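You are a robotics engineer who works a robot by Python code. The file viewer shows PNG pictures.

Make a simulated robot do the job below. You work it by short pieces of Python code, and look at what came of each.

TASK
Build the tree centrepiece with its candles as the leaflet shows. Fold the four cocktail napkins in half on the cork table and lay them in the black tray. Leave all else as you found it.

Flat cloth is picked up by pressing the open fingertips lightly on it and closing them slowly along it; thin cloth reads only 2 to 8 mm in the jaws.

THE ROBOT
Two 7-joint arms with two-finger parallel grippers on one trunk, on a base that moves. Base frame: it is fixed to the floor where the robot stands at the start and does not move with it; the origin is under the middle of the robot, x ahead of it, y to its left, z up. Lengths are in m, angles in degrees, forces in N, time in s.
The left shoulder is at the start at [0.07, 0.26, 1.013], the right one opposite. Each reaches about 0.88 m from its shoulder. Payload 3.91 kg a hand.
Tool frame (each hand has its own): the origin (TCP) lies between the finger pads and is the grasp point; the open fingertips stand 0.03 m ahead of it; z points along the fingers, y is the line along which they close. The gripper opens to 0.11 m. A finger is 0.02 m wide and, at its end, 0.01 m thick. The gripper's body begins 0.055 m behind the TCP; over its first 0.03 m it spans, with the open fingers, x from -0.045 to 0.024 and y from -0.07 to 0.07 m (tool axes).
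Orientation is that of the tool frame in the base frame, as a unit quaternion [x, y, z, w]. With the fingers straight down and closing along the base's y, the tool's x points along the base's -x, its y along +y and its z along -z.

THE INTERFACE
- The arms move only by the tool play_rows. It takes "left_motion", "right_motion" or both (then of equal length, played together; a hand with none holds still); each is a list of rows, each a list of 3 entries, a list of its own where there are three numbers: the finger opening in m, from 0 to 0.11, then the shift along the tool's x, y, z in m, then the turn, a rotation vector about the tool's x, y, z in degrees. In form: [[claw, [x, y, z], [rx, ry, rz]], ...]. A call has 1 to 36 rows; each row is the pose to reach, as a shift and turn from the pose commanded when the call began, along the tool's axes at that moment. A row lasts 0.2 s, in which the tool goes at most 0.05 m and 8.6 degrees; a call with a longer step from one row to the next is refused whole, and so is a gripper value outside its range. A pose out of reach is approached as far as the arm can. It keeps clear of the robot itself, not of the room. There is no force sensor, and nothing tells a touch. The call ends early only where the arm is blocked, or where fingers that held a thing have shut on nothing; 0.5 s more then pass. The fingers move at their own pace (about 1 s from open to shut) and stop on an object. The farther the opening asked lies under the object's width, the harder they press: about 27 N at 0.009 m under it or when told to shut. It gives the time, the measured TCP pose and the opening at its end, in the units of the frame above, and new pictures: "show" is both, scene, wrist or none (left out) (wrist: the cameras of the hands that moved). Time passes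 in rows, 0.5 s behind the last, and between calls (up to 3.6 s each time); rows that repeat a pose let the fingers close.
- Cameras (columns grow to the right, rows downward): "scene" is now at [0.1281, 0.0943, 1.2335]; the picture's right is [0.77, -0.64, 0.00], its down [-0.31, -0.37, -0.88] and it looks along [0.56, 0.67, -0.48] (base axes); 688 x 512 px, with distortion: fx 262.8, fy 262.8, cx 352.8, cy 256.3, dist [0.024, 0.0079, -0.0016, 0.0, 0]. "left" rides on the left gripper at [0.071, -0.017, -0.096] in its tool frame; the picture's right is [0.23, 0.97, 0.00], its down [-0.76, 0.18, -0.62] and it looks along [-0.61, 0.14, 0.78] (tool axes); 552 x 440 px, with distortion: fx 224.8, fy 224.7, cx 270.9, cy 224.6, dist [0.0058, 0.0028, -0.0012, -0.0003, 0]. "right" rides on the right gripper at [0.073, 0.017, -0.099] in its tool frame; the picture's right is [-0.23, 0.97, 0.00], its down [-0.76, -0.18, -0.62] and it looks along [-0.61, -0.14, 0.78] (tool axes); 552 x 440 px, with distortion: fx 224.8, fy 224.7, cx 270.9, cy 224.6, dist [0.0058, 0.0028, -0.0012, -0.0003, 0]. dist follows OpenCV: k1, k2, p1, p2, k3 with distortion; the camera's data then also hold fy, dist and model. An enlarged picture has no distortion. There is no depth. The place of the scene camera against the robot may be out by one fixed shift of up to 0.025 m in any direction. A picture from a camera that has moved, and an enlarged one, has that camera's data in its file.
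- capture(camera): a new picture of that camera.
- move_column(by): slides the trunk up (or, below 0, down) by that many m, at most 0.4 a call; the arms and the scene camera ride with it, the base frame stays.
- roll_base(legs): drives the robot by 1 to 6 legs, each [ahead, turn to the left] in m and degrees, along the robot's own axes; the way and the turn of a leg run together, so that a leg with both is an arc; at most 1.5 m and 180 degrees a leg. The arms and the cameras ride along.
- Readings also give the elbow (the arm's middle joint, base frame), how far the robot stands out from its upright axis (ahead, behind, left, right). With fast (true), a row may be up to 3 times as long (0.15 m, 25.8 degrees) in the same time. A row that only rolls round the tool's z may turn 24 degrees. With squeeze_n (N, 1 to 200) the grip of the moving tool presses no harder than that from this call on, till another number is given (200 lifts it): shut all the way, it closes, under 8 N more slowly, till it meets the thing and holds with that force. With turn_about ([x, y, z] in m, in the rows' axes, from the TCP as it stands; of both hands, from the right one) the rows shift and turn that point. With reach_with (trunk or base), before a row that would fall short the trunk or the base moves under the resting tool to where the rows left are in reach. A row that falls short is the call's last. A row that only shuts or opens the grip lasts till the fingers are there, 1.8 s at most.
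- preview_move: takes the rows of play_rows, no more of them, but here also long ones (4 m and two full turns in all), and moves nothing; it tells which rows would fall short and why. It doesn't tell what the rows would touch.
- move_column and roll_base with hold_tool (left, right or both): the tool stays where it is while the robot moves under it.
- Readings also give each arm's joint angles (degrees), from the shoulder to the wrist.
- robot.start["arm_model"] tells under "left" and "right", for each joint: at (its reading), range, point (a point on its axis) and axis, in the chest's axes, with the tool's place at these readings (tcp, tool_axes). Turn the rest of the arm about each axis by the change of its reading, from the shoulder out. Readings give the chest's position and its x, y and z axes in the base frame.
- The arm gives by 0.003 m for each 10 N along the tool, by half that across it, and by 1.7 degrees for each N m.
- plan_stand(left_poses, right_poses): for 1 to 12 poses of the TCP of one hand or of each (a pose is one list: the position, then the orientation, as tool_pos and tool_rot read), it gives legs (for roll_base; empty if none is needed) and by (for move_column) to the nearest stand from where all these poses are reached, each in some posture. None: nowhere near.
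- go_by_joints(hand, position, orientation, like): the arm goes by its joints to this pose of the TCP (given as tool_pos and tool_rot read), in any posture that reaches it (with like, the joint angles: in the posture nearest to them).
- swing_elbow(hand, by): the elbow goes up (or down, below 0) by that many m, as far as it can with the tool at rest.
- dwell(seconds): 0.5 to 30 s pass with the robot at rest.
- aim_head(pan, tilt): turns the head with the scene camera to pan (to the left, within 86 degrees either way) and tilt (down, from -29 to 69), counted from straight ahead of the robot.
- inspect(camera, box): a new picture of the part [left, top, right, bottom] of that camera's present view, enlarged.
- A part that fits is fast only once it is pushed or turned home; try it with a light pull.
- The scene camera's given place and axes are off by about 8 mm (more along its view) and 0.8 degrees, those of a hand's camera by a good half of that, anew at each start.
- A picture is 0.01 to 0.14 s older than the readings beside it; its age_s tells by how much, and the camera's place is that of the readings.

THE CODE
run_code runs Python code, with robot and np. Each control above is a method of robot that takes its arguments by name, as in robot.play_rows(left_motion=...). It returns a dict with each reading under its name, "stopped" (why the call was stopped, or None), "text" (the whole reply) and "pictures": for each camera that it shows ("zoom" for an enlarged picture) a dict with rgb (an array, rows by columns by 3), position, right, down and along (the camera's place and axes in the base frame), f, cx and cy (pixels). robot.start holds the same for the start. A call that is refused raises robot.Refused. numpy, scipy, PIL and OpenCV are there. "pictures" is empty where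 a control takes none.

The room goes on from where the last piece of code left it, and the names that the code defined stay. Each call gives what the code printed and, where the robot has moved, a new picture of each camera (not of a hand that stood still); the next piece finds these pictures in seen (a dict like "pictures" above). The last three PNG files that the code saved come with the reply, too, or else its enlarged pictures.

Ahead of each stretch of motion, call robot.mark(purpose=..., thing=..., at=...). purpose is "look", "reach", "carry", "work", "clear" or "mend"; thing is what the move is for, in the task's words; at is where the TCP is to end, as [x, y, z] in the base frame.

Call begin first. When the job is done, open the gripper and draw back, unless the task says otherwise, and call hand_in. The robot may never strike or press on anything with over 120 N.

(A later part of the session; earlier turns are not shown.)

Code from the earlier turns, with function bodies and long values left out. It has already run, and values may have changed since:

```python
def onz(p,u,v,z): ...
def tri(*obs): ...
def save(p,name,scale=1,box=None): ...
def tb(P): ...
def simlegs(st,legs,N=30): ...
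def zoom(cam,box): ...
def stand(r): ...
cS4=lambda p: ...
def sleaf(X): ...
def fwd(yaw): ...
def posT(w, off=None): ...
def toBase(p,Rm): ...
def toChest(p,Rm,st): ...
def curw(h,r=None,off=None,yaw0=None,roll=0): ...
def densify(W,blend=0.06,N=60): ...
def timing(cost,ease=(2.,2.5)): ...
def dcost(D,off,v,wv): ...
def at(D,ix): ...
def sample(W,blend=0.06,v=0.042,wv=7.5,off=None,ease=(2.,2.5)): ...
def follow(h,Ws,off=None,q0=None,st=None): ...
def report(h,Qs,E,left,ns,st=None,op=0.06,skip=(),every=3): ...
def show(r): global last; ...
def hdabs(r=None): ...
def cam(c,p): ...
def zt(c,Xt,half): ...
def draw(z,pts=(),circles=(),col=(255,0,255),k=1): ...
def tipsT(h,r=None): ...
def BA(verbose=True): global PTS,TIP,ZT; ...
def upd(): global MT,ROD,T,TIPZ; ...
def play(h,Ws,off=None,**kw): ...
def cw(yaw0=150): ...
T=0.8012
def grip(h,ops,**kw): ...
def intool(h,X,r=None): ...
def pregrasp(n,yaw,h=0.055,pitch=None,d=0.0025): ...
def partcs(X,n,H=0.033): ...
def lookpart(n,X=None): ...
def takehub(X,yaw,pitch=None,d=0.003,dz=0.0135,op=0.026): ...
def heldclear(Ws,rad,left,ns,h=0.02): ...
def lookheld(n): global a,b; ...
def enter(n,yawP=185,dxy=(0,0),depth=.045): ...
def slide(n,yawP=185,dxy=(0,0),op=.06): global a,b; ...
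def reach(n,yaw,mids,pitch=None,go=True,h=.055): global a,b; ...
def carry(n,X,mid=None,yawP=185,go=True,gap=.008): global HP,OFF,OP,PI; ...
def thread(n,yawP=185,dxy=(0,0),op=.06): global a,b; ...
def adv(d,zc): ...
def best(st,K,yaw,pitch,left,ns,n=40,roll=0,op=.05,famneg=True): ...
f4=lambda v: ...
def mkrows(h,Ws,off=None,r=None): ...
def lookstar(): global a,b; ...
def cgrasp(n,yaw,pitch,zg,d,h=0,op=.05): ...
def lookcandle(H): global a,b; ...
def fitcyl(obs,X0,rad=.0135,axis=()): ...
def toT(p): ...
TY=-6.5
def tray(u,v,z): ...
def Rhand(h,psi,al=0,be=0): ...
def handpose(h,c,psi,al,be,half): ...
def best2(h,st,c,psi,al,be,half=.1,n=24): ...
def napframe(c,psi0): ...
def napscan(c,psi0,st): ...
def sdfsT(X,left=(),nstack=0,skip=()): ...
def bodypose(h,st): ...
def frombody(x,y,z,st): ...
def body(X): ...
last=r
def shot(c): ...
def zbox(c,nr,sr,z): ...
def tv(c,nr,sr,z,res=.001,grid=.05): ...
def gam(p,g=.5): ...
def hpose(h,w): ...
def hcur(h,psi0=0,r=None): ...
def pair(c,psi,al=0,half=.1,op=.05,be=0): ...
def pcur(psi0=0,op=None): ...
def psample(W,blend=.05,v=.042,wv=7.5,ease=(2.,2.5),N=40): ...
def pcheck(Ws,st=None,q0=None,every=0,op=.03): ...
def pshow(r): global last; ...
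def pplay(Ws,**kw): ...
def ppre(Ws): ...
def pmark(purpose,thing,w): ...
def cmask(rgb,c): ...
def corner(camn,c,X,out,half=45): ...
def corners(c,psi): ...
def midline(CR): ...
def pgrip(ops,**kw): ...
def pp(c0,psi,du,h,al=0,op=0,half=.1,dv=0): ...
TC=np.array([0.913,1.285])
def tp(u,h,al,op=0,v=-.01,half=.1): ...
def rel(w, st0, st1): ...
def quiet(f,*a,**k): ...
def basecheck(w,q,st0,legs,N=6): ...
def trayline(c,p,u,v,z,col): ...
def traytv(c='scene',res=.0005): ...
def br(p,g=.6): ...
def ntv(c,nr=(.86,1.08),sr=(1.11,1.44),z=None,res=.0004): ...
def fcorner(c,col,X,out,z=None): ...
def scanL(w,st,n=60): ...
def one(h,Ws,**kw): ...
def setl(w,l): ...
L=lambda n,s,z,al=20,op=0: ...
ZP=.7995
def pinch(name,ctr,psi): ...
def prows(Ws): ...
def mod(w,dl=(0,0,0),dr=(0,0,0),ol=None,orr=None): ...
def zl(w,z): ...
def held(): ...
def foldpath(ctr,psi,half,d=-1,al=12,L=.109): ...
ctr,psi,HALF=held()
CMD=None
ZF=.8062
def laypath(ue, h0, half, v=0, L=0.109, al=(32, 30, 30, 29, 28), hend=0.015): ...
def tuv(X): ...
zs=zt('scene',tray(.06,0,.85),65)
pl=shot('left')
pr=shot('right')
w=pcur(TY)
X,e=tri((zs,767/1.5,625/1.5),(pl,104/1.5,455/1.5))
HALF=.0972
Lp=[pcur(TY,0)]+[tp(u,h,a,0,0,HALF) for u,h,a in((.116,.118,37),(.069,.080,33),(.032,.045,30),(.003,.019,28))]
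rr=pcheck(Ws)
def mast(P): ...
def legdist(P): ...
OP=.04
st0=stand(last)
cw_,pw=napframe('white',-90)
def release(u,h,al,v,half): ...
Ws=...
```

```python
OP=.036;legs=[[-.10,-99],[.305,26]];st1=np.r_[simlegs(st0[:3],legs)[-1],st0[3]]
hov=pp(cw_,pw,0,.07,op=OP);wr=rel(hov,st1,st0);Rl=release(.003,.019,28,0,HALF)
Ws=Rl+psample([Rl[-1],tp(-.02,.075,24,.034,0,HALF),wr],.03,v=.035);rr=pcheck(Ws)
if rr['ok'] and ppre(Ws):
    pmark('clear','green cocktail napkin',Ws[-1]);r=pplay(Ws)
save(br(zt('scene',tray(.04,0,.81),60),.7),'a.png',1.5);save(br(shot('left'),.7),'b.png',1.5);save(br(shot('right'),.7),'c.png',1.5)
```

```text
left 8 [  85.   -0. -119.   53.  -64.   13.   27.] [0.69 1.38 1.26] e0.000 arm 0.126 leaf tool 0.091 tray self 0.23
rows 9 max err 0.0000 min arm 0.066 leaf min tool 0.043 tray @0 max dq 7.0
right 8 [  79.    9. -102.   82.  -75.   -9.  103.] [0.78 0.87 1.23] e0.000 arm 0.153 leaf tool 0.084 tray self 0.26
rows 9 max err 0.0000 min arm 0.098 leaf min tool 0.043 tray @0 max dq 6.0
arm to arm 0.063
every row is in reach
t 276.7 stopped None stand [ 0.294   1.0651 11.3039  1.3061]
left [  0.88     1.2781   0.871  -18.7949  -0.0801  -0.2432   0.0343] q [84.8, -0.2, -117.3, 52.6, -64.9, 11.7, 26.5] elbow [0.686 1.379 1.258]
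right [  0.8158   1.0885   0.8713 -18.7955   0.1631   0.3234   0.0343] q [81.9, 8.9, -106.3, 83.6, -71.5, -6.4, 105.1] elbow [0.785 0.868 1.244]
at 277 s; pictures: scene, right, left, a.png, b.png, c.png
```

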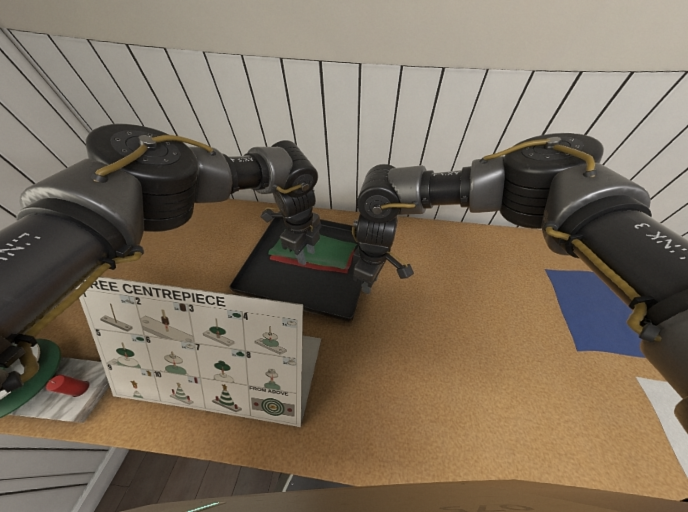

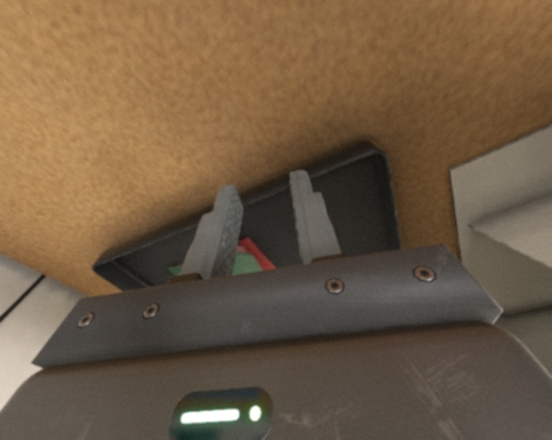

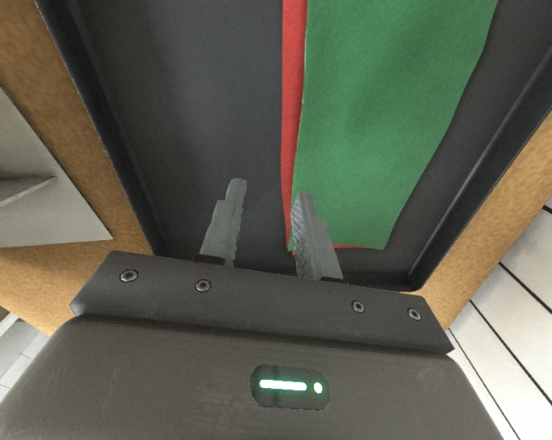

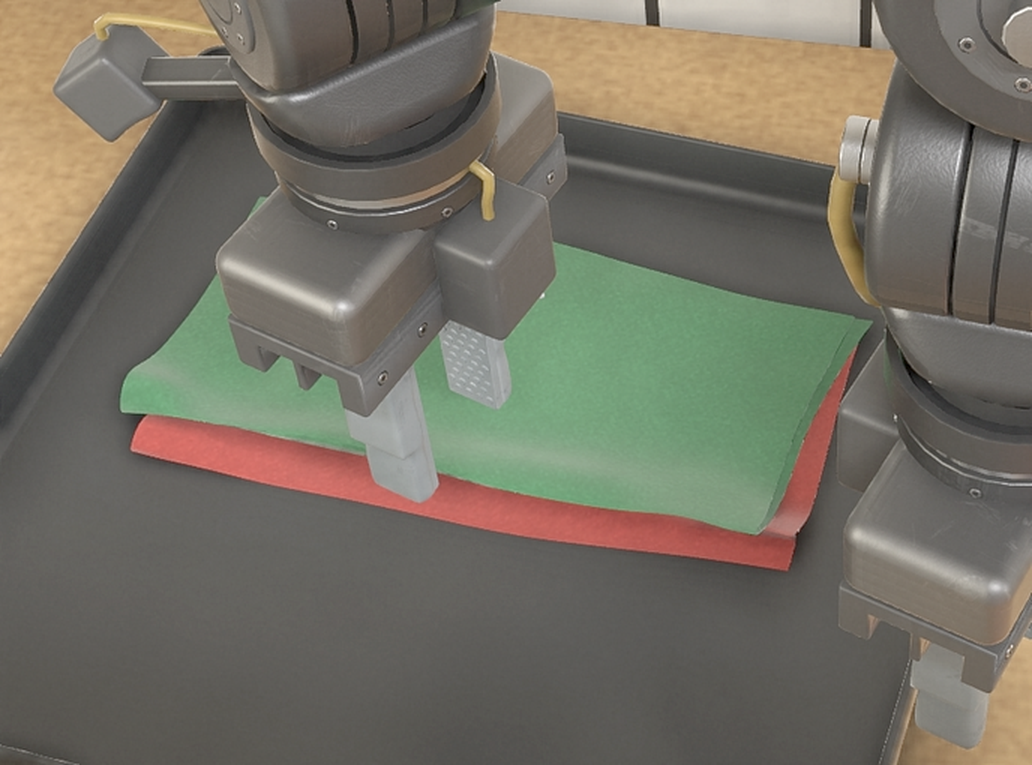

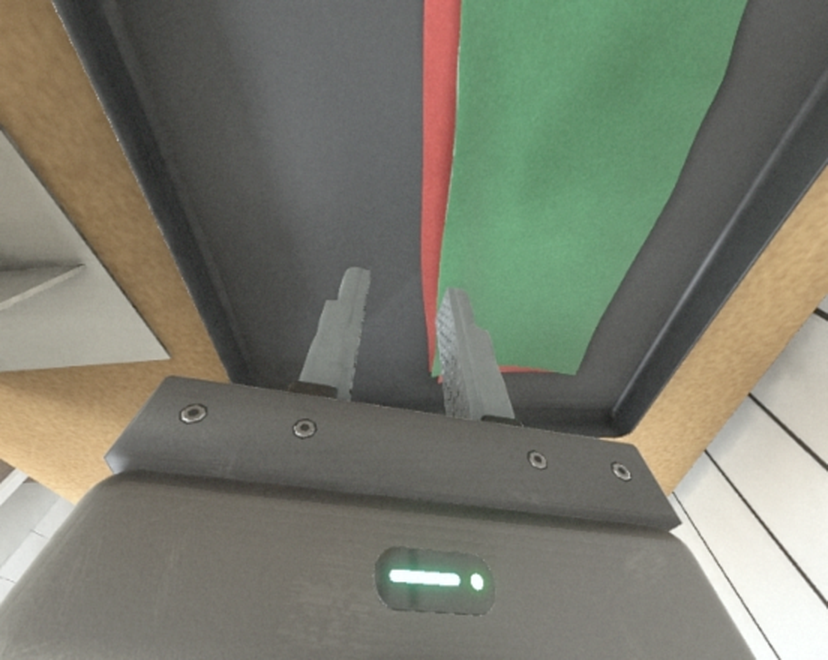

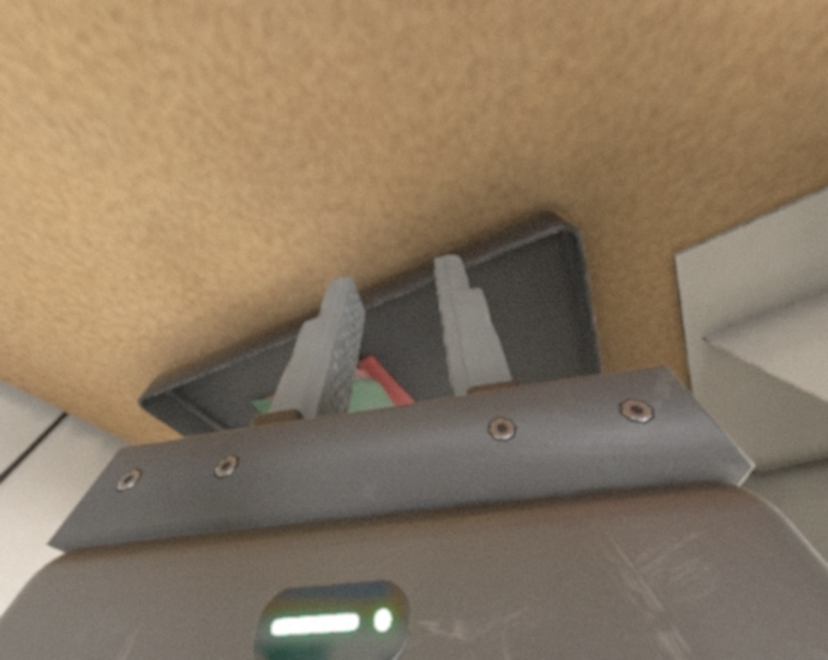

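```python
pmark('reach','white cocktail napkin',pp(cw_,pw,0,0))
r=robot.roll_base(legs=legs);pshow(r)
CR=corners('white',pw);print(midline(CR));save(shot('left'),'b.png');save(shot('right'),'c.png')
```

```text
t 283.7 stopped None stand [  0.3055   0.8262 -61.4602   1.3061]
left [  0.6834   0.329    0.8715 -91.4813   0.0529  -0.3397   0.0343] q [84.8, -0.1, -117.3, 52.5, -64.9, 11.6, 26.5] elbow [0.723 0.546 1.258]
right [  0.4834   0.3341   0.8715 -91.5946   0.0526   0.3398   0.0343] q [81.8, 8.8, -106.1, 83.3, -71.5, -6.1, 104.7] elbow [0.264 0.299 1.244]
left [[0.7087, 0.4544], [0.7038, 0.206]] len 0.2485 was 0.2485 -> z 0.8022 mid [0.7062 0.3302]
right [[0.4576, 0.4605], [0.4525, 0.2125]] len 0.2480 was 0.2485 -> z 0.8018 mid [0.455  0.3365]
(array([0.5806, 0.3333]), np.float64(-91.44651721530404))
at 284 s; pictures: scene, right, left, a.png, b.png, c.png
```

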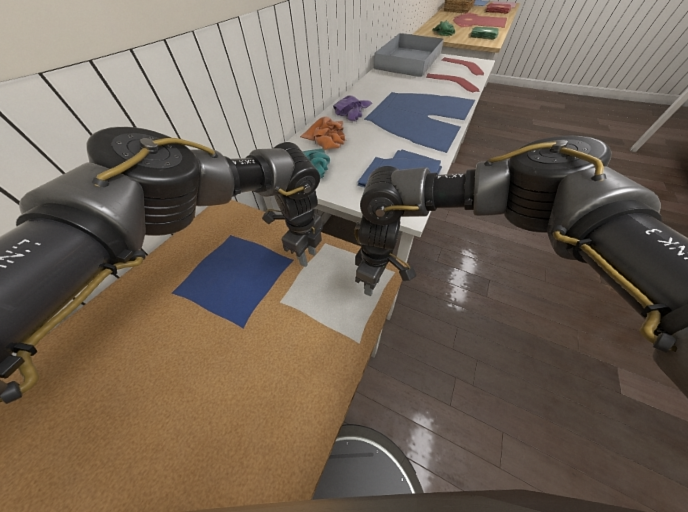

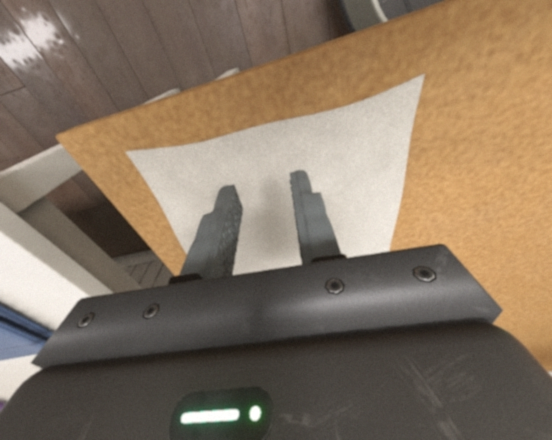

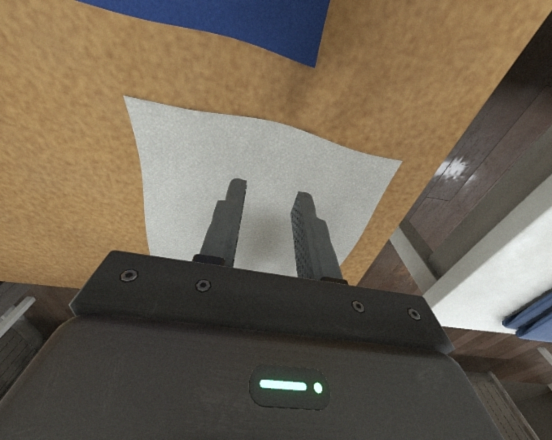

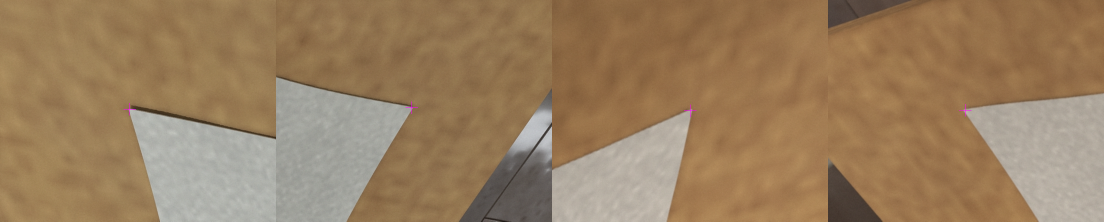

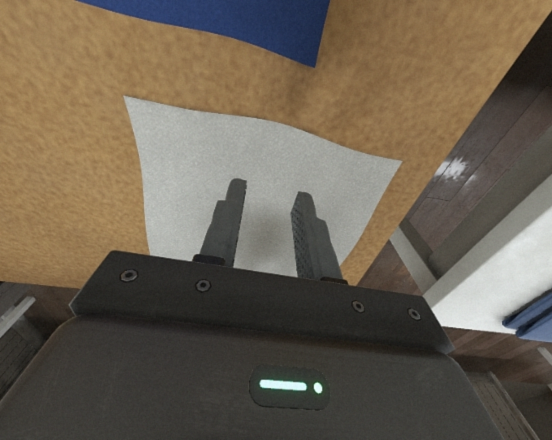

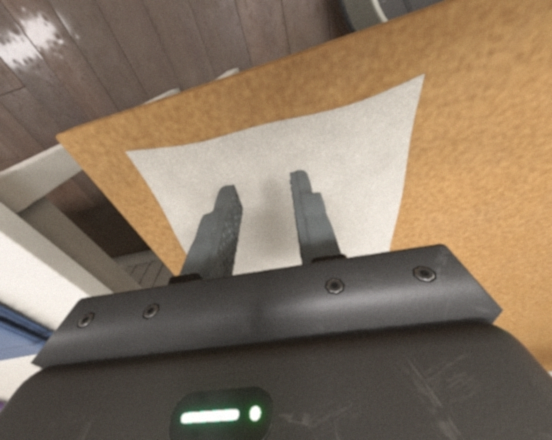

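```python
def rep(col):
    C=corners(col,psi);w=pcur(psi)
    for h,k in(('left',0),('right',7)):print(h,'now',((C[h]-w[k:k+3])@fwd(psi)).round(4),((C[h]-w[k:k+3])@fwd(psi+90)).round(4))
    return C
def pinchR(name):
    Ws=[zl(pair([*ctr,z],psi,op=OP),zz) for z,zz in((.856,.86),(.832,.843),(.814,.829),(.805,.822),(.801,.819),(ZP,.818))]
    rr,t=quiet(pcheck,Ws)
    if not(rr['ok'] and ppre(Ws)):print(t);return
    pmark('reach',name,Ws[-1]);r=pplay(Ws)
    if r['stopped']:return
    pmark('work',name,Ws[-1]);r=robot.play_rows(right_motion=[[o,[0,0,0],[0,0,0]] for o in(.028,.02,.012,0.)]);pshow(r);return Ws[-1]
ctr,psi=midline(CR);wP=pinchR('white cocktail napkin');CR1=rep('white')
save(br(zoom('right',[200,120,320,216]),1),'b.png',1.5);save(br(zt('scene',(*ctr,T),45),1.2),'c.png',1.5)
```

```text
every row is in reach
t 285.2 stopped None stand [  0.3057   0.8267 -61.4764   1.3062]
left [  0.6807   0.3311   0.8177 -91.4812  -0.0176   0.1132   0.0343] q [78.6, -3.2, -120.2, 43.6, -60.9, 12.4, 23.0] elbow [0.701 0.545 1.217]
right [  0.4811   0.3356   0.8014 -91.5942   0.0782  -0.2441   0.0343] q [74.7, 6.5, -109.3, 74.0, -66.0, -9.0, 98.3] elbow [0.272 0.315 1.197]
t 287.8 stopped None stand [  0.306    0.8264 -61.4683   1.3061]
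left [  0.6808   0.331    0.8177 -91.4812  -0.0176   0.1132   0.0343] q [78.7, -3.2, -120.1, 43.7, -60.9, 12.4, 23.1] elbow [0.701 0.545 1.217]
right [  0.4815   0.3355   0.8014 -91.3679  -0.1132   0.0178   0.002 ] q [74.7, 6.8, -109.1, 74.3, -65.8, -9.0, 98.1] elbow [0.27  0.314 1.196]
left [[0.7025, 0.4539], [0.6979, 0.2064]] len 0.2475 was 0.2485 -> z 0.8016 mid [0.7002 0.3302]
right [[0.4513, 0.4447], [0.4472, 0.2289]] len 0.2158 was 0.2485 -> z 0.7828 mid [0.4493 0.3368]
left now [-0.1234  0.1241] [0.0187 0.0202]
right now [-0.1084  0.1074] [-0.0329 -0.0316]
at 288 s; pictures: scene, right, left, a.png, b.png, c.png
```

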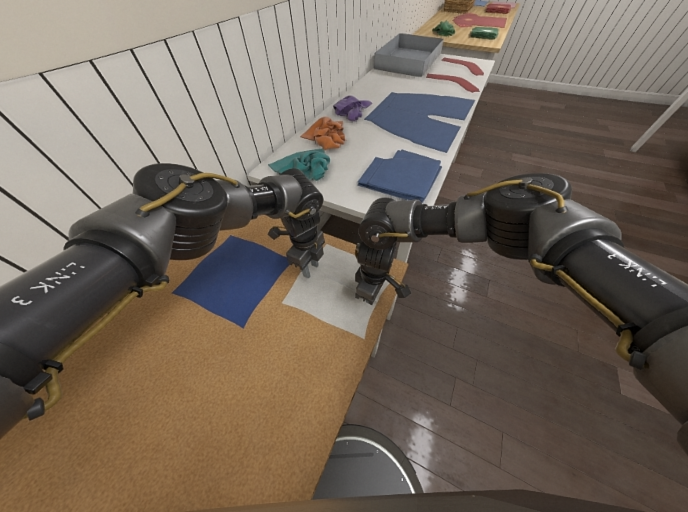

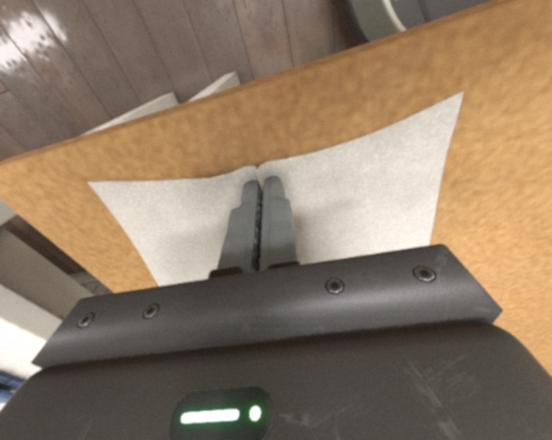

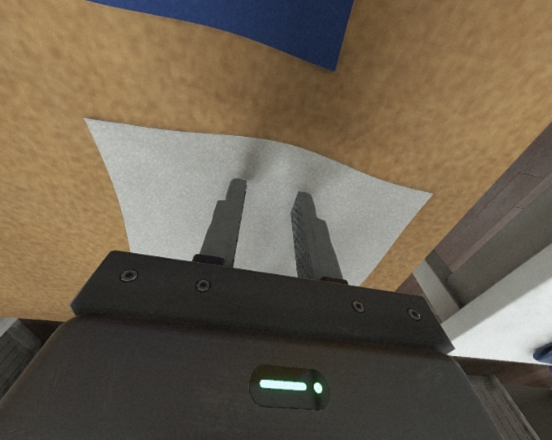

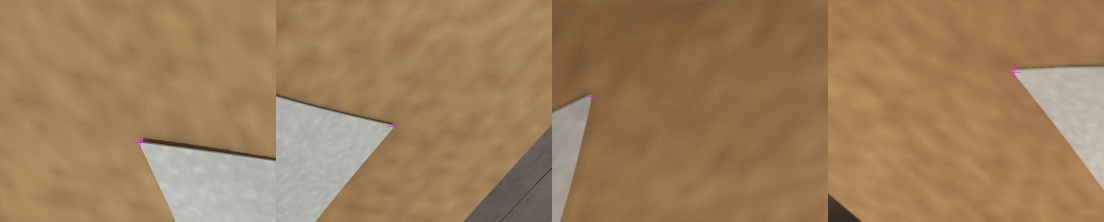

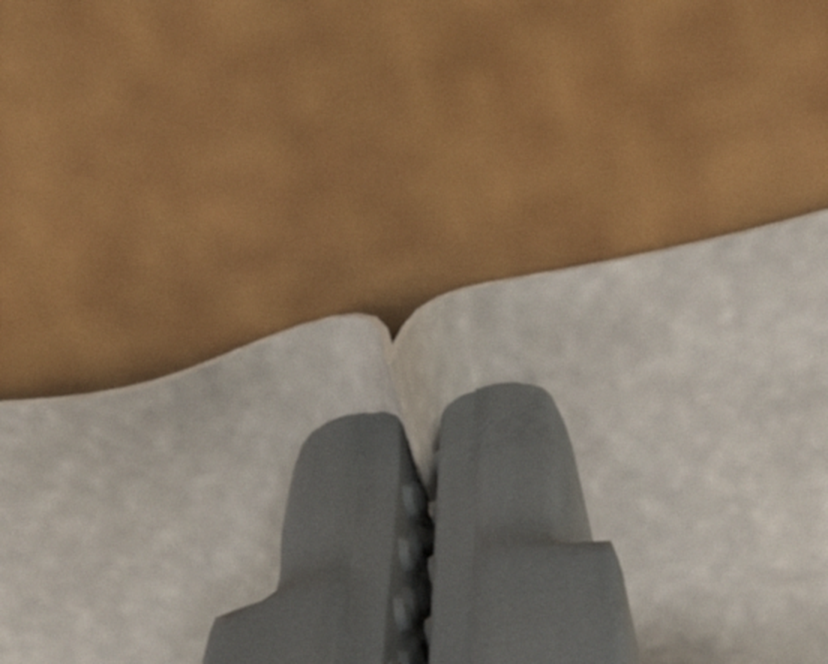

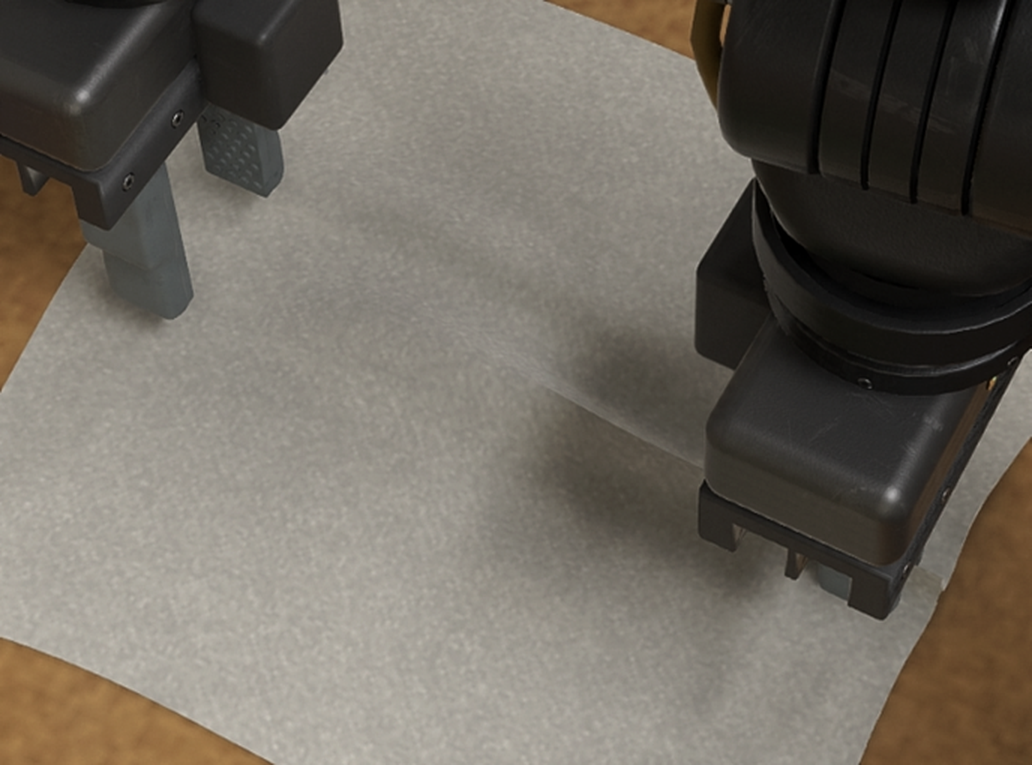

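```python
r=robot.play_rows(right_motion=[[0,[0,0,-d],[0,0,0]] for d in(.007,.018,.026)]);pshow(r);CR1=rep('white')
save(br(zoom('left',[205,110,345,222]),1.2),'b.png',1.5);save(br(zt('scene',(*ctr,T),45),1.2),'c.png',1.5)
```

```text
t 288.7 stopped None stand [  0.3061   0.8259 -61.4683   1.306 ]
left [  0.6807   0.3306   0.8176 -91.4812  -0.0176   0.1132   0.0343] q [78.7, -3.1, -120.1, 43.8, -60.9, 12.4, 23.1] elbow [0.701 0.545 1.217]
right [  0.4802   0.3357   0.8252 -91.3678  -0.2264   0.0355   0.002 ] q [76.8, 7.9, -107.4, 78.0, -68.5, -8.8, 100.3] elbow [0.266 0.308 1.21 ]
left [[0.6978, 0.4534], [0.6936, 0.2067]] len 0.2467 was 0.2485 -> z 0.8011 mid [0.6957 0.33  ]
right [[0.4471, 0.4403], [0.444, 0.2343]] len 0.2061 was 0.2485 -> z 0.7709 mid [0.4455 0.3373]
left now [-0.1231  0.1236] [0.014 0.016]
right now [-0.1038  0.1023] [-0.0357 -0.0336]
at 289 s; pictures: scene, right, a.png, b.png, c.png
```

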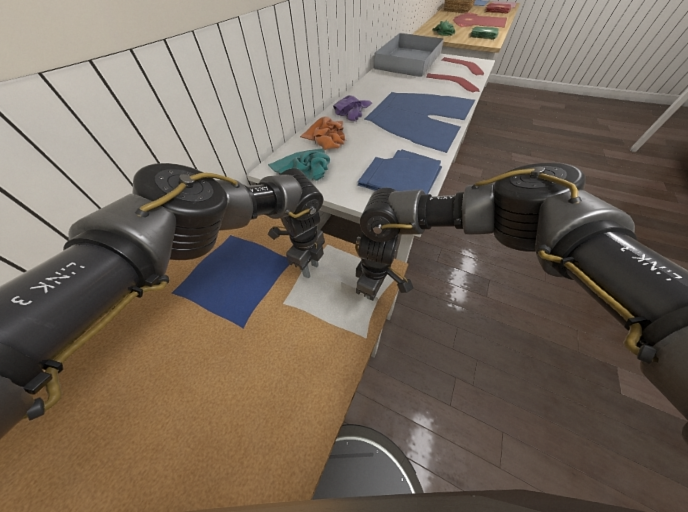

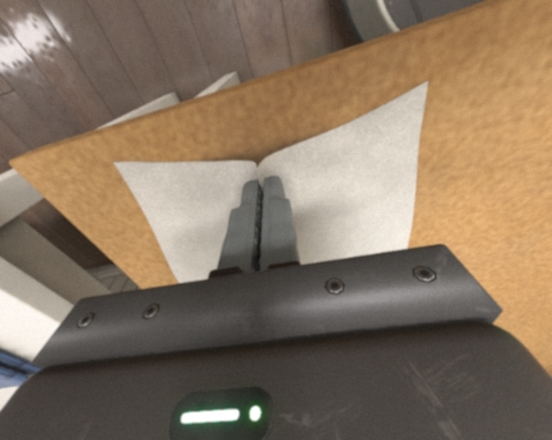

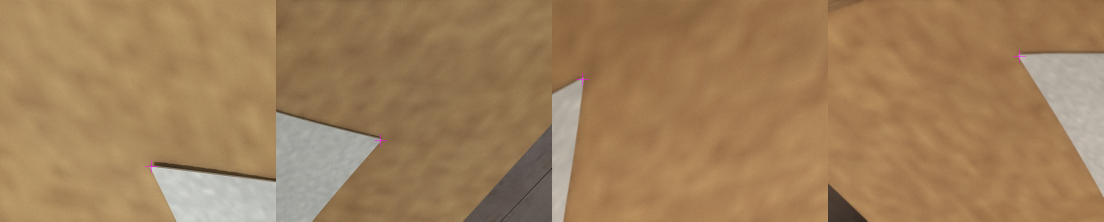

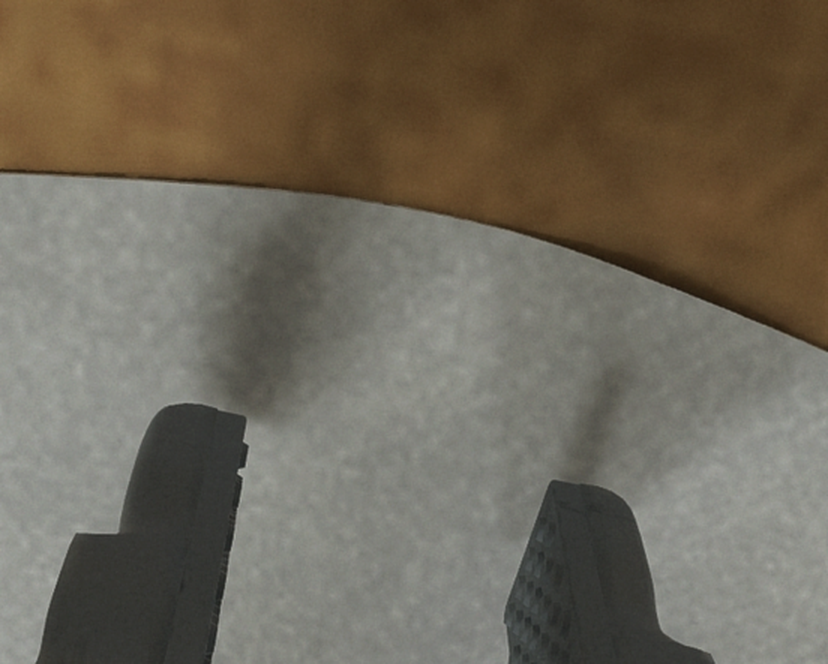

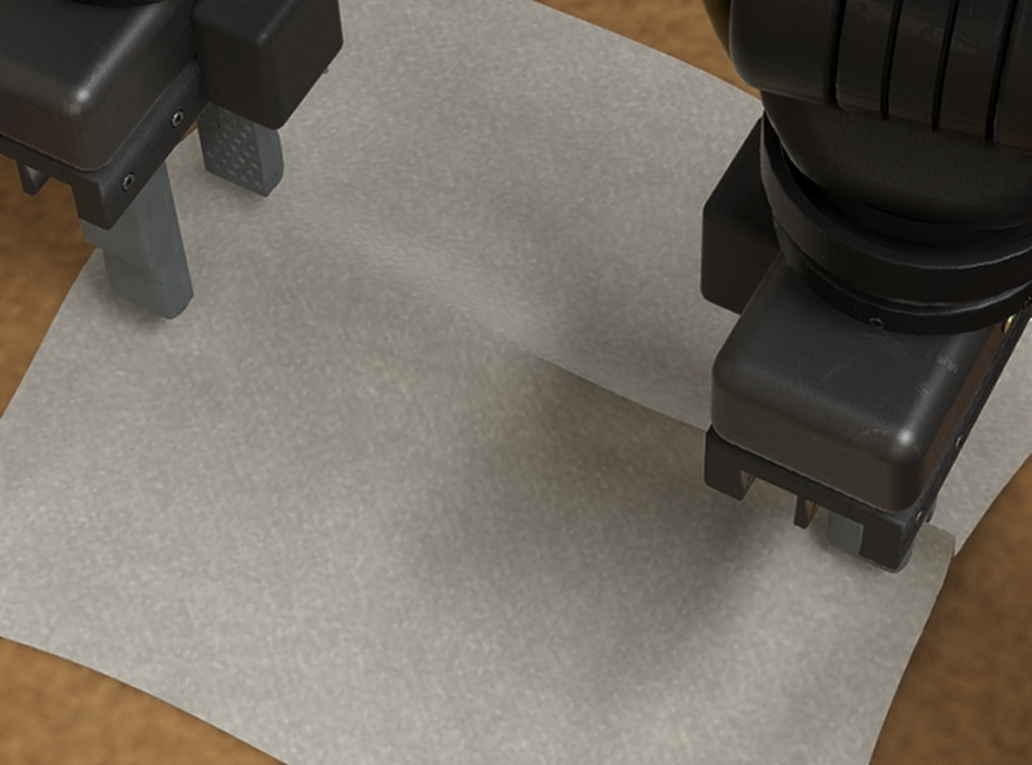

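```python
def pinchL(name,col,inw):
    w=pcur(psi,0);off=((CR1['left']-w[:3])@fwd(psi)).mean();wq=mod(w,(off,-inw,0),ol=OP);wq[3:6]=psi,0,0
    Ws=[zl(w*.4+wq*.6,.816),zl(wq,.81),zl(wq,.804),zl(wq,.801),zl(wq,ZP)]
    for x in Ws:x[6]=OP
    robot.mark(purpose='work',thing=name,at=toBase(*hpose('left',Ws[-1][:7]))[0].tolist());r=one('left',Ws)
    if r['stopped']:return
    r=robot.play_rows(left_motion=[[o,[0,0,0],[0,0,0]] for o in(.028,.02,.012,0.)]);pshow(r)
pinchL('white cocktail napkin','white',.011);CR2=rep('white')
save(br(zoom('left',[205,110,345,222]),1.2),'b.png',1.5);save(br(zt('scene',(*ctr,T),45),1.2),'c.png',1.5)
```

```text
t 290.0 stopped None stand [  0.3058   0.8265 -61.4683   1.3062]
left [  0.6695   0.3308   0.8015 -91.4812  -0.0176   0.1132   0.0343] q [76.6, -5.2, -120.9, 40.6, -59.9, 12.5, 22.8] elbow [0.687 0.543 1.204]
right [  0.4804   0.3359   0.8255 -91.3679  -0.1132   0.0178   0.002 ] q [76.8, 7.9, -107.4, 77.9, -68.5, -8.8, 100.3] elbow [0.266 0.308 1.211]
t 292.9 stopped None stand [  0.3059   0.8264 -61.4683   1.3061]
left [  0.6698   0.3298   0.8015 -91.368   -0.131    0.0954   0.002 ] q [76.5, -5.5, -121.1, 39.9, -60.0, 12.9, 22.6] elbow [0.685 0.543 1.203]
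right [  0.4803   0.3358   0.8253 -91.3679  -0.1132   0.0178   0.002 ] q [76.8, 7.9, -107.4, 77.9, -68.5, -8.8, 100.3] elbow [0.266 0.308 1.21 ]
left [[0.7001, 0.4415], [0.6982, 0.2219]] len 0.2196 was 0.2485 -> z 0.7845 mid [0.6992 0.3317]
right [[0.4503, 0.4402], [0.4486, 0.2341]] len 0.2061 was 0.2485 -> z 0.7709 mid [0.4495 0.3372]
left now [-0.1124  0.1072] [0.0276 0.0312]
right now [-0.1037  0.1024] [-0.0327 -0.0291]
at 293 s; pictures: scene, left, a.png, b.png, c.png
```

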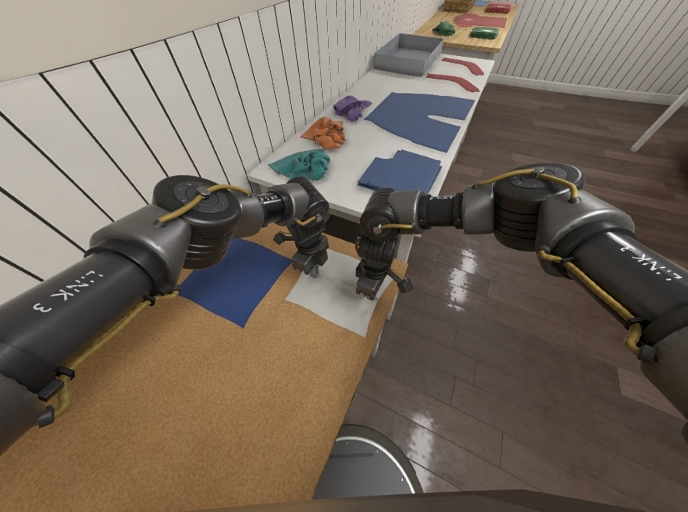

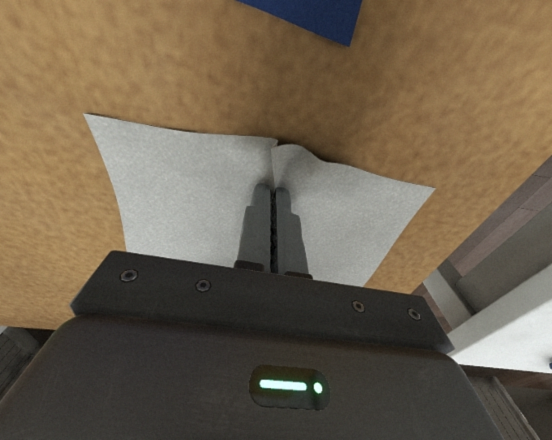

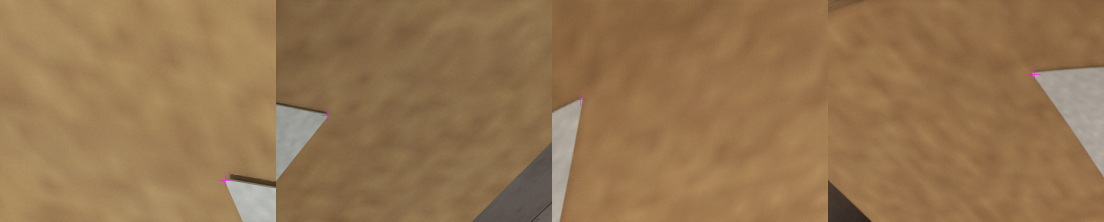

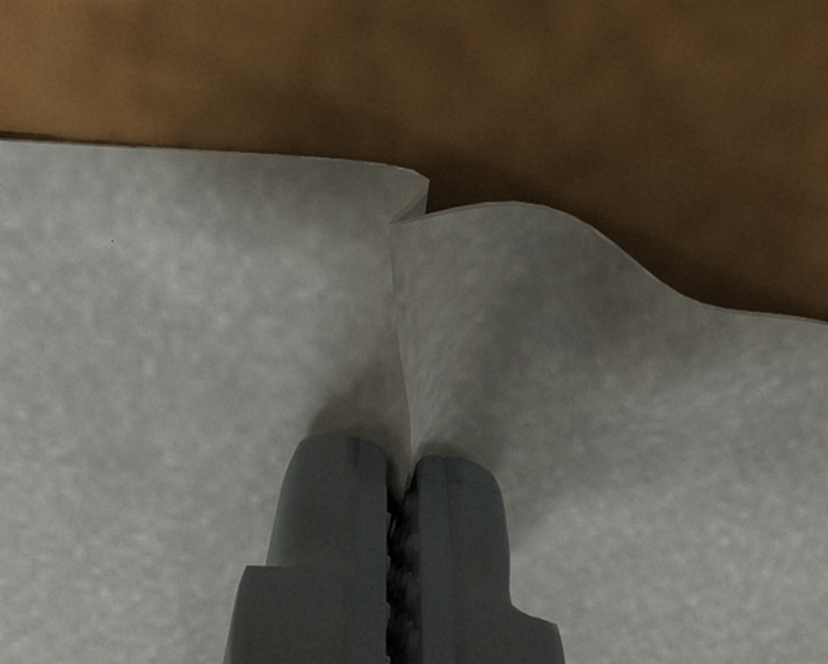

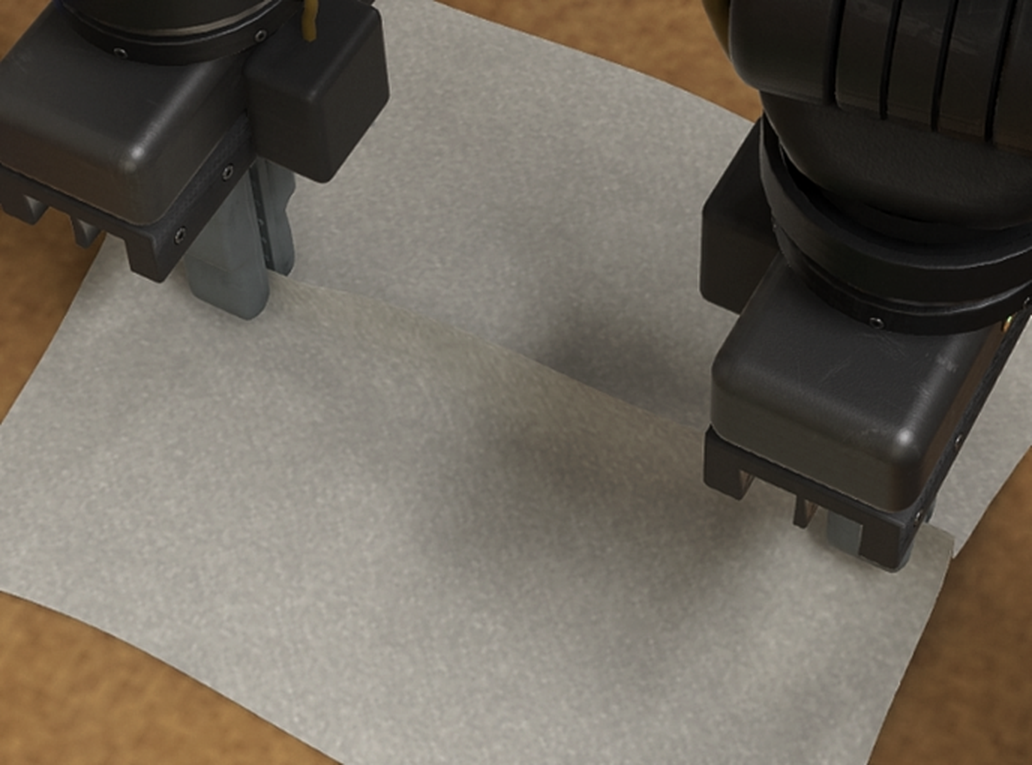

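```python
def foldnow(name,d=-1,al=12,L=.113):
    global ctr,psi,HALF,CMD
    w0=pcur(psi,0);ctr,psi,_=held();HALF=np.linalg.norm(w0[:3]-w0[7:10])/2;print(ctr,psi,HALF)
    F=foldpath(ctr,psi,HALF,d,al,L);Ws=psample([w0,pp(ctr,psi,0,.06,0,0,HALF),F[0]],.03,v=.03)+psample(F,.02,v=.024)
    rr=pcheck(Ws);CMD=w0.copy();CMD[2]=ZP
    if rr['ok'] and ppre(Ws):
        pmark('work',name,Ws[-1]);r=pplay(Ws)
    CMD=None
foldnow('white cocktail napkin')
save(br(zoom('left',[230,100,450,276]),1.1),'b.png',1.5);save(br(zoom('right',[90,100,310,276]),1.1),'c.png',1.5)
```

```text
[0.575  0.3328] -91.79463697119336 0.09550365493458902
left 17 [  76.   26. -114.  102.  -53.  -26.   41.] [0.85 0.66 1.21] e0.000 arm 0.173 table tool 0.044 table self 0.28
rows 18 max err 0.0000 min arm 0.173 table min tool 0.044 table @17 max dq 7.0
right 17 [  72.   -8. -113.   96.  -81.  -28.  139.] [0.35 0.37 1.18] e0.000 arm 0.173 table tool 0.044 table self 0.14
rows 18 max err 0.0000 min arm 0.173 table min tool 0.044 table @17 max dq 4.0
arm to arm 0.055
every row is in reach
t 296.9 stopped None stand [  0.3063   0.8259 -61.4683   1.3059]
left [  0.6755   0.4812   0.8124 -91.9819  11.7616  -0.1947   0.002 ] q [76.5, 25.9, -114.2, 102.6, -53.6, -26.4, 41.0] elbow [0.853 0.657 1.211]
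right [  0.4855   0.4856   0.8122 -91.865   11.8727   0.1653   0.002 ] q [77.9, -11.4, -121.7, 97.4, -71.9, -23.2, 141.9] elbow [0.369 0.378 1.213]
at 297 s; pictures: scene, right, left, b.png, c.png
```

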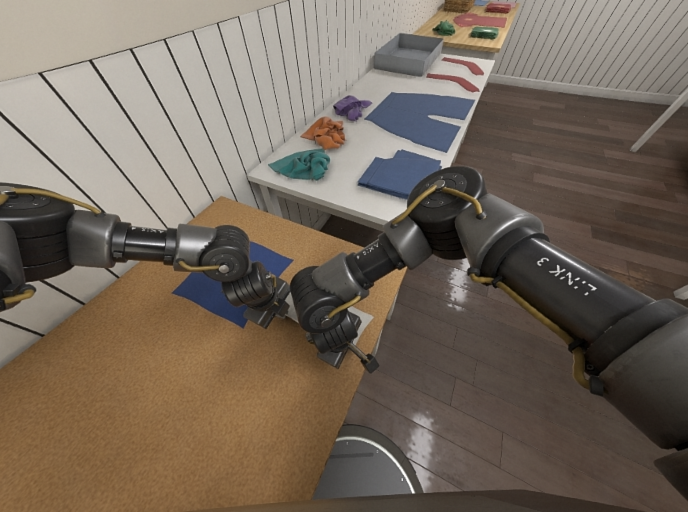

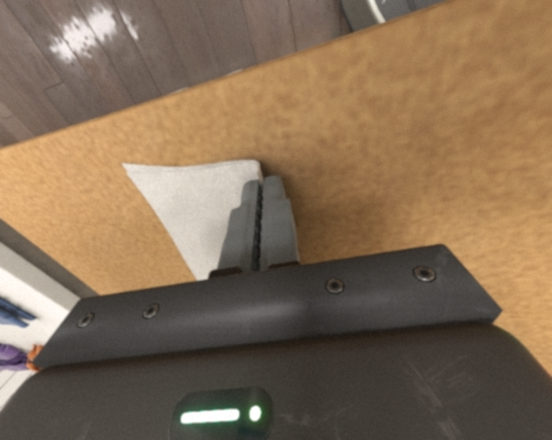

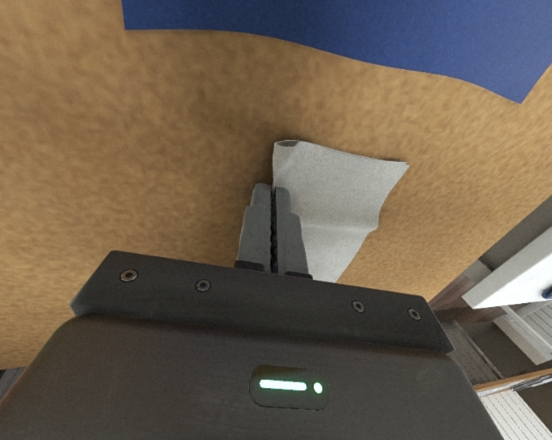

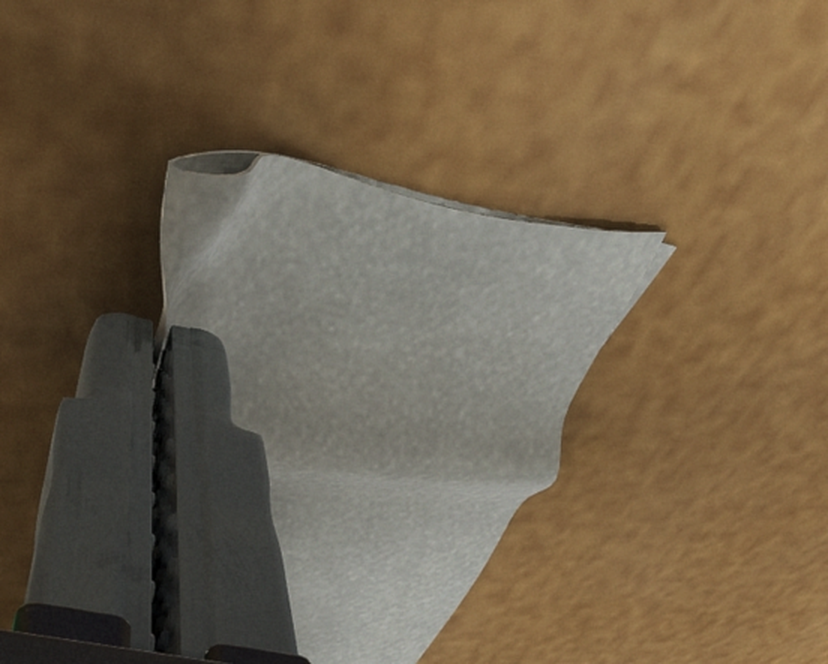

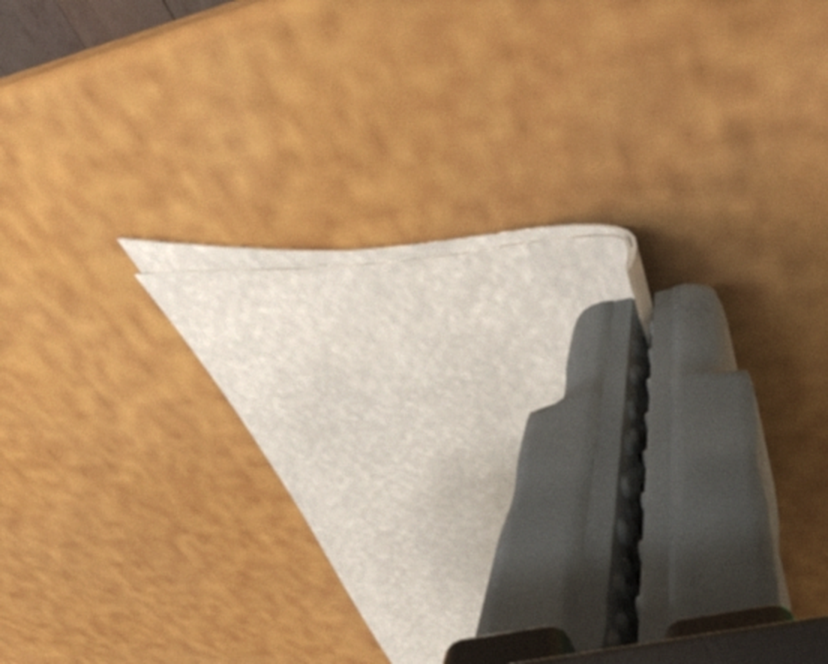

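```python
def frontpath(half,h0=0,v=0):return [tp(u,h+h0,a,0,v,half) for u,h,a in((.002,.152,24),(-.014,.118,22),(-.058,.080,17),(-.093,.045,12),(-.119,.015,8))]
st0=stand(last);w0=pcur(psi,0);Fp=frontpath(HALF)
def trycarry(legs,Fp,up,st0,w0,verbose=False):
    P=simlegs(st0[:3],legs);st1=np.r_[P[-1],st0[3]];wr=rel(Fp[0],st1,st0)
    Ws=psample([w0,up,wr],.05,v=.036);r,t=quiet(pcheck,Ws);_,t2=quiet(basecheck,wr,r,st0,legs,12);r2,t3=quiet(pcheck,psample(Fp,.02,v=.022),st1,r)
    print(legs,'mast %.3f'%mast(P),t2.strip(),r['ok'],r2['ok'],len(Ws))
    for l in t3.split('\n')[:5]:print('     ',l)
    if verbose:print(t)
    return Ws
up=pp(ctr,psi,-.115,.145,16,0,HALF)
for legs in([[-.305,-26],[.10,99]],[[-.305,-26],[.08,90]],[[-.26,-20],[.08,88]],[[-.24,-10],[.10,80]],[[-.22,-10],[.10,85]],[[-.28,-16],[.07,82]]):trycarry(legs,Fp,up,st0,w0)
```

```text
[[-0.305, -26], [0.1, 99]] mast 0.047 base end [ 0.295  1.063 11.532] arm 0.147 right leaf tool 0.155 right leaf True True 11
      left 9 [  79.   27. -112.   83.  -56.  -11.   38.] [0.62 1.54 1.23] e0.000 arm 0.072 leaf tool 0.028 tray self 0.30
      rows 10 max err 0.0000 min arm 0.072 leaf min tool 0.028 tray @9 max dq 1.0
      right 9 [  80.  -13. -120.   68.  -63.   -7.  102.] [0.74 1.   1.23] e0.000 arm 0.061 leaf tool 0.028 tray self 0.19
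      rows 10 max err 0.0000 min arm 0.061 leaf min tool 0.028 tray @9 max dq 2.0
      arm to arm 0.081
[[-0.305, -26], [0.08, 90]] mast 0.047 base end [0.279 1.069 2.532] arm 0.147 right leaf tool 0.155 right leaf True True 12
      left 9 [  79.   38. -113.   90.  -54.  -14.   41.] [0.64 1.55 1.23] e0.000 arm 0.078 leaf tool 0.028 tray self 0.32
      rows 10 max err 0.0000 min arm 0.078 leaf min tool 0.028 tray @9 max dq 2.0
      right 9 [ 62. -21. -78.  39. -77. -40.  61.] [0.66 0.99 1.15] e0.000 arm 0.061 leaf tool 0.028 tray self 0.13
      rows 10 max err 0.0000 min arm 0.061 leaf min tool 0.028 tray @9 max dq 6.0
      arm to arm 0.085
[[-0.26, -20], [0.08, 88]] mast 0.047 base end [0.282 1.027 6.532] arm 0.147 right leaf tool 0.155 right leaf True False 12
      left 9 [  79.   36. -113.   84.  -53.  -10.   34.] [0.61 1.53 1.23] e0.000 arm 0.071 leaf tool 0.028 tray self 0.32
      rows 10 max err 0.0000 min arm 0.071 leaf min tool 0.028 tray @9 max dq 1.0
      right 9 [ 51. -21. -51.  39. -72. -68.  44.] [0.64 0.97 1.11] e0.005 arm 0.060 leaf tool 0.028 tray self 0.12
      rows 10 max err 0.0054 min arm 0.060 leaf min tool 0.028 tray @9 max dq 4.0
      arm to arm 0.085
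[[-0.24, -10], [0.1, 80]] mast 0.047 base end [0.289 0.998 8.532] arm 0.135 right leaf tool 0.155 right leaf False False 12
      left 9 [  79.   37. -113.   82.  -53.   -9.   30.] [0.6  1.51 1.24] e0.000 arm 0.068 leaf tool 0.028 tray self 0.32
      rows 10 max err 0.0000 min arm 0.068 leaf min tool 0.028 tray @9 max dq 1.0
      right 9 [ 33. -21. -40.  60. -18. -92. -12.] [0.58 0.93 1.03] e0.013 arm 0.053 leaf tool 0.026 tray self 0.07
      rows 10 max err 0.0132 min arm 0.050 leaf min tool 0.026 tray @9 max dq 14.0
      arm to arm 0.085
[[-0.22, -10], [0.1, 85]] mast 0.047 base end [ 0.298  0.983 13.532] arm 0.147 right leaf tool 0.154 left wall True True 12
      left 9 [  80.   31. -113.   77.  -53.   -6.   27.] [0.59 1.5  1.23] e0.000 arm 0.064 leaf tool 0.028 tray self 0.31
      rows 10 max err 0.0000 min arm 0.064 leaf min tool 0.028 tray @9 max dq 1.0
      right 9 [ 58. -21. -64.  35. -76. -54.  61.] [0.68 0.97 1.14] e0.000 arm 0.061 leaf tool 0.028 tray self 0.13
      rows 10 max err 0.0000 min arm 0.061 leaf min tool 0.028 tray @9 max dq 10.0
      arm to arm 0.080
[[-0.28, -16], [0.07, 82]] mast 0.047 base end [0.26  1.049 4.532] arm 0.147 right leaf tool 0.155 right leaf True False 13
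      left 9 [  79.   35. -112.   82.  -54.  -10.   36.] [0.61 1.53 1.23] e0.000 arm 0.071 leaf tool 0.028 tray self 0.32
      rows 10 max err 0.0000 min arm 0.071 leaf min tool 0.028 tray @9 max dq 1.0
      right 9 [ 48. -21. -41.  40. -63. -77.  27.] [0.61 0.97 1.09] e0.003 arm 0.060 leaf tool 0.028 tray self 0.11
      rows 10 max err 0.0028 min arm 0.060 leaf min tool 0.028 tray @9 max dq 9.0
      arm to arm 0.085
at 297 s; pictures: none, as the robot has not moved
```

```python
legs=[[-.305,-26],[.10,99]];Ws=trycarry(legs,Fp,up,st0,w0,True)
if ppre(Ws):
    pmark('carry','white cocktail napkin',Fp[-1]);r=pplay(Ws)
    if not r['stopped']:r=robot.roll_base(legs=legs);pshow(r)
zs=zt('scene',tray(0,0,.86),70);save(br(zs,.8),'a.png',1.5);pl=shot('left');pr=shot('right');save(br(pl,.7),'b.png',1.5);save(br(pr,.7),'c.png',1.5)
w=pcur(TY);print(tuv(w[:3]),tuv(w[7:10]))
```

```text
[[-0.305, -26], [0.1, 99]] mast 0.047 base end [ 0.295  1.063 11.532] arm 0.147 right leaf tool 0.155 right leaf True True 11
      left 9 [  79.   27. -112.   83.  -56.  -11.   38.] [0.62 1.54 1.23] e0.000 arm 0.072 leaf tool 0.028 tray self 0.30
      rows 10 max err 0.0000 min arm 0.072 leaf min tool 0.028 tray @9 max dq 1.0
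      right 9 [  80.  -13. -120.   68.  -63.   -7.  102.] [0.74 1.   1.23] e0.000 arm 0.061 leaf tool 0.028 tray self 0.19
      rows 10 max err 0.0000 min arm 0.061 leaf min tool 0.028 tray @9 max dq 2.0
      arm to arm 0.081
left 10 [  90.   25. -107.   80.  -54.  -12.   36.] [0.86 0.64 1.3 ] e0.000 arm 0.256 wall tool 0.183 table self 0.30
rows 11 max err 0.0000 min arm 0.187 table min tool 0.059 table @0 max dq 6.0
right 10 [  96.  -11. -119.   69.  -68.   -8.  101.] [0.37 0.37 1.33] e0.000 arm 0.305 table tool 0.183 table self 0.20
rows 11 max err 0.0000 min arm 0.187 table min tool 0.058 table @0 max dq 9.0
arm to arm 0.069

every row is in reach
t 299.6 stopped None stand [  0.3063   0.8259 -61.4683   1.3058]
left [  0.7936   0.3154   0.9589 -79.6959  24.2103   0.0513   0.002 ] q [90.4, 25.3, -107.6, 80.7, -53.5, -11.5, 36.2] elbow [0.857 0.642 1.299]
right [  0.6056   0.2803   0.9581 -79.6269  24.0161  -0.376    0.002 ] q [96.4, -12.0, -121.0, 69.6, -66.6, -6.8, 101.9] elbow [0.377 0.371 1.331]
t 306.3 stopped None stand [ 0.295   1.0608 11.864   1.306 ]
left [ 0.9235  1.3817  0.9587 -5.8953 24.0653  0.0965  0.002 ] q [90.4, 25.4, -107.4, 80.8, -53.8, -11.7, 36.6] elbow [0.629 1.535 1.299]
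right [ 0.9036  1.1914  0.9579 -5.8792 23.9774 -0.1726  0.002 ] q [96.4, -11.9, -120.9, 69.7, -66.4, -7.0, 101.5] elbow [0.751 0.996 1.331]
[-0.0005  0.0973  0.1525] [ 0.0012 -0.094   0.1517]
at 307 s; pictures: scene, right, left, a.png, b.png, c.png
```

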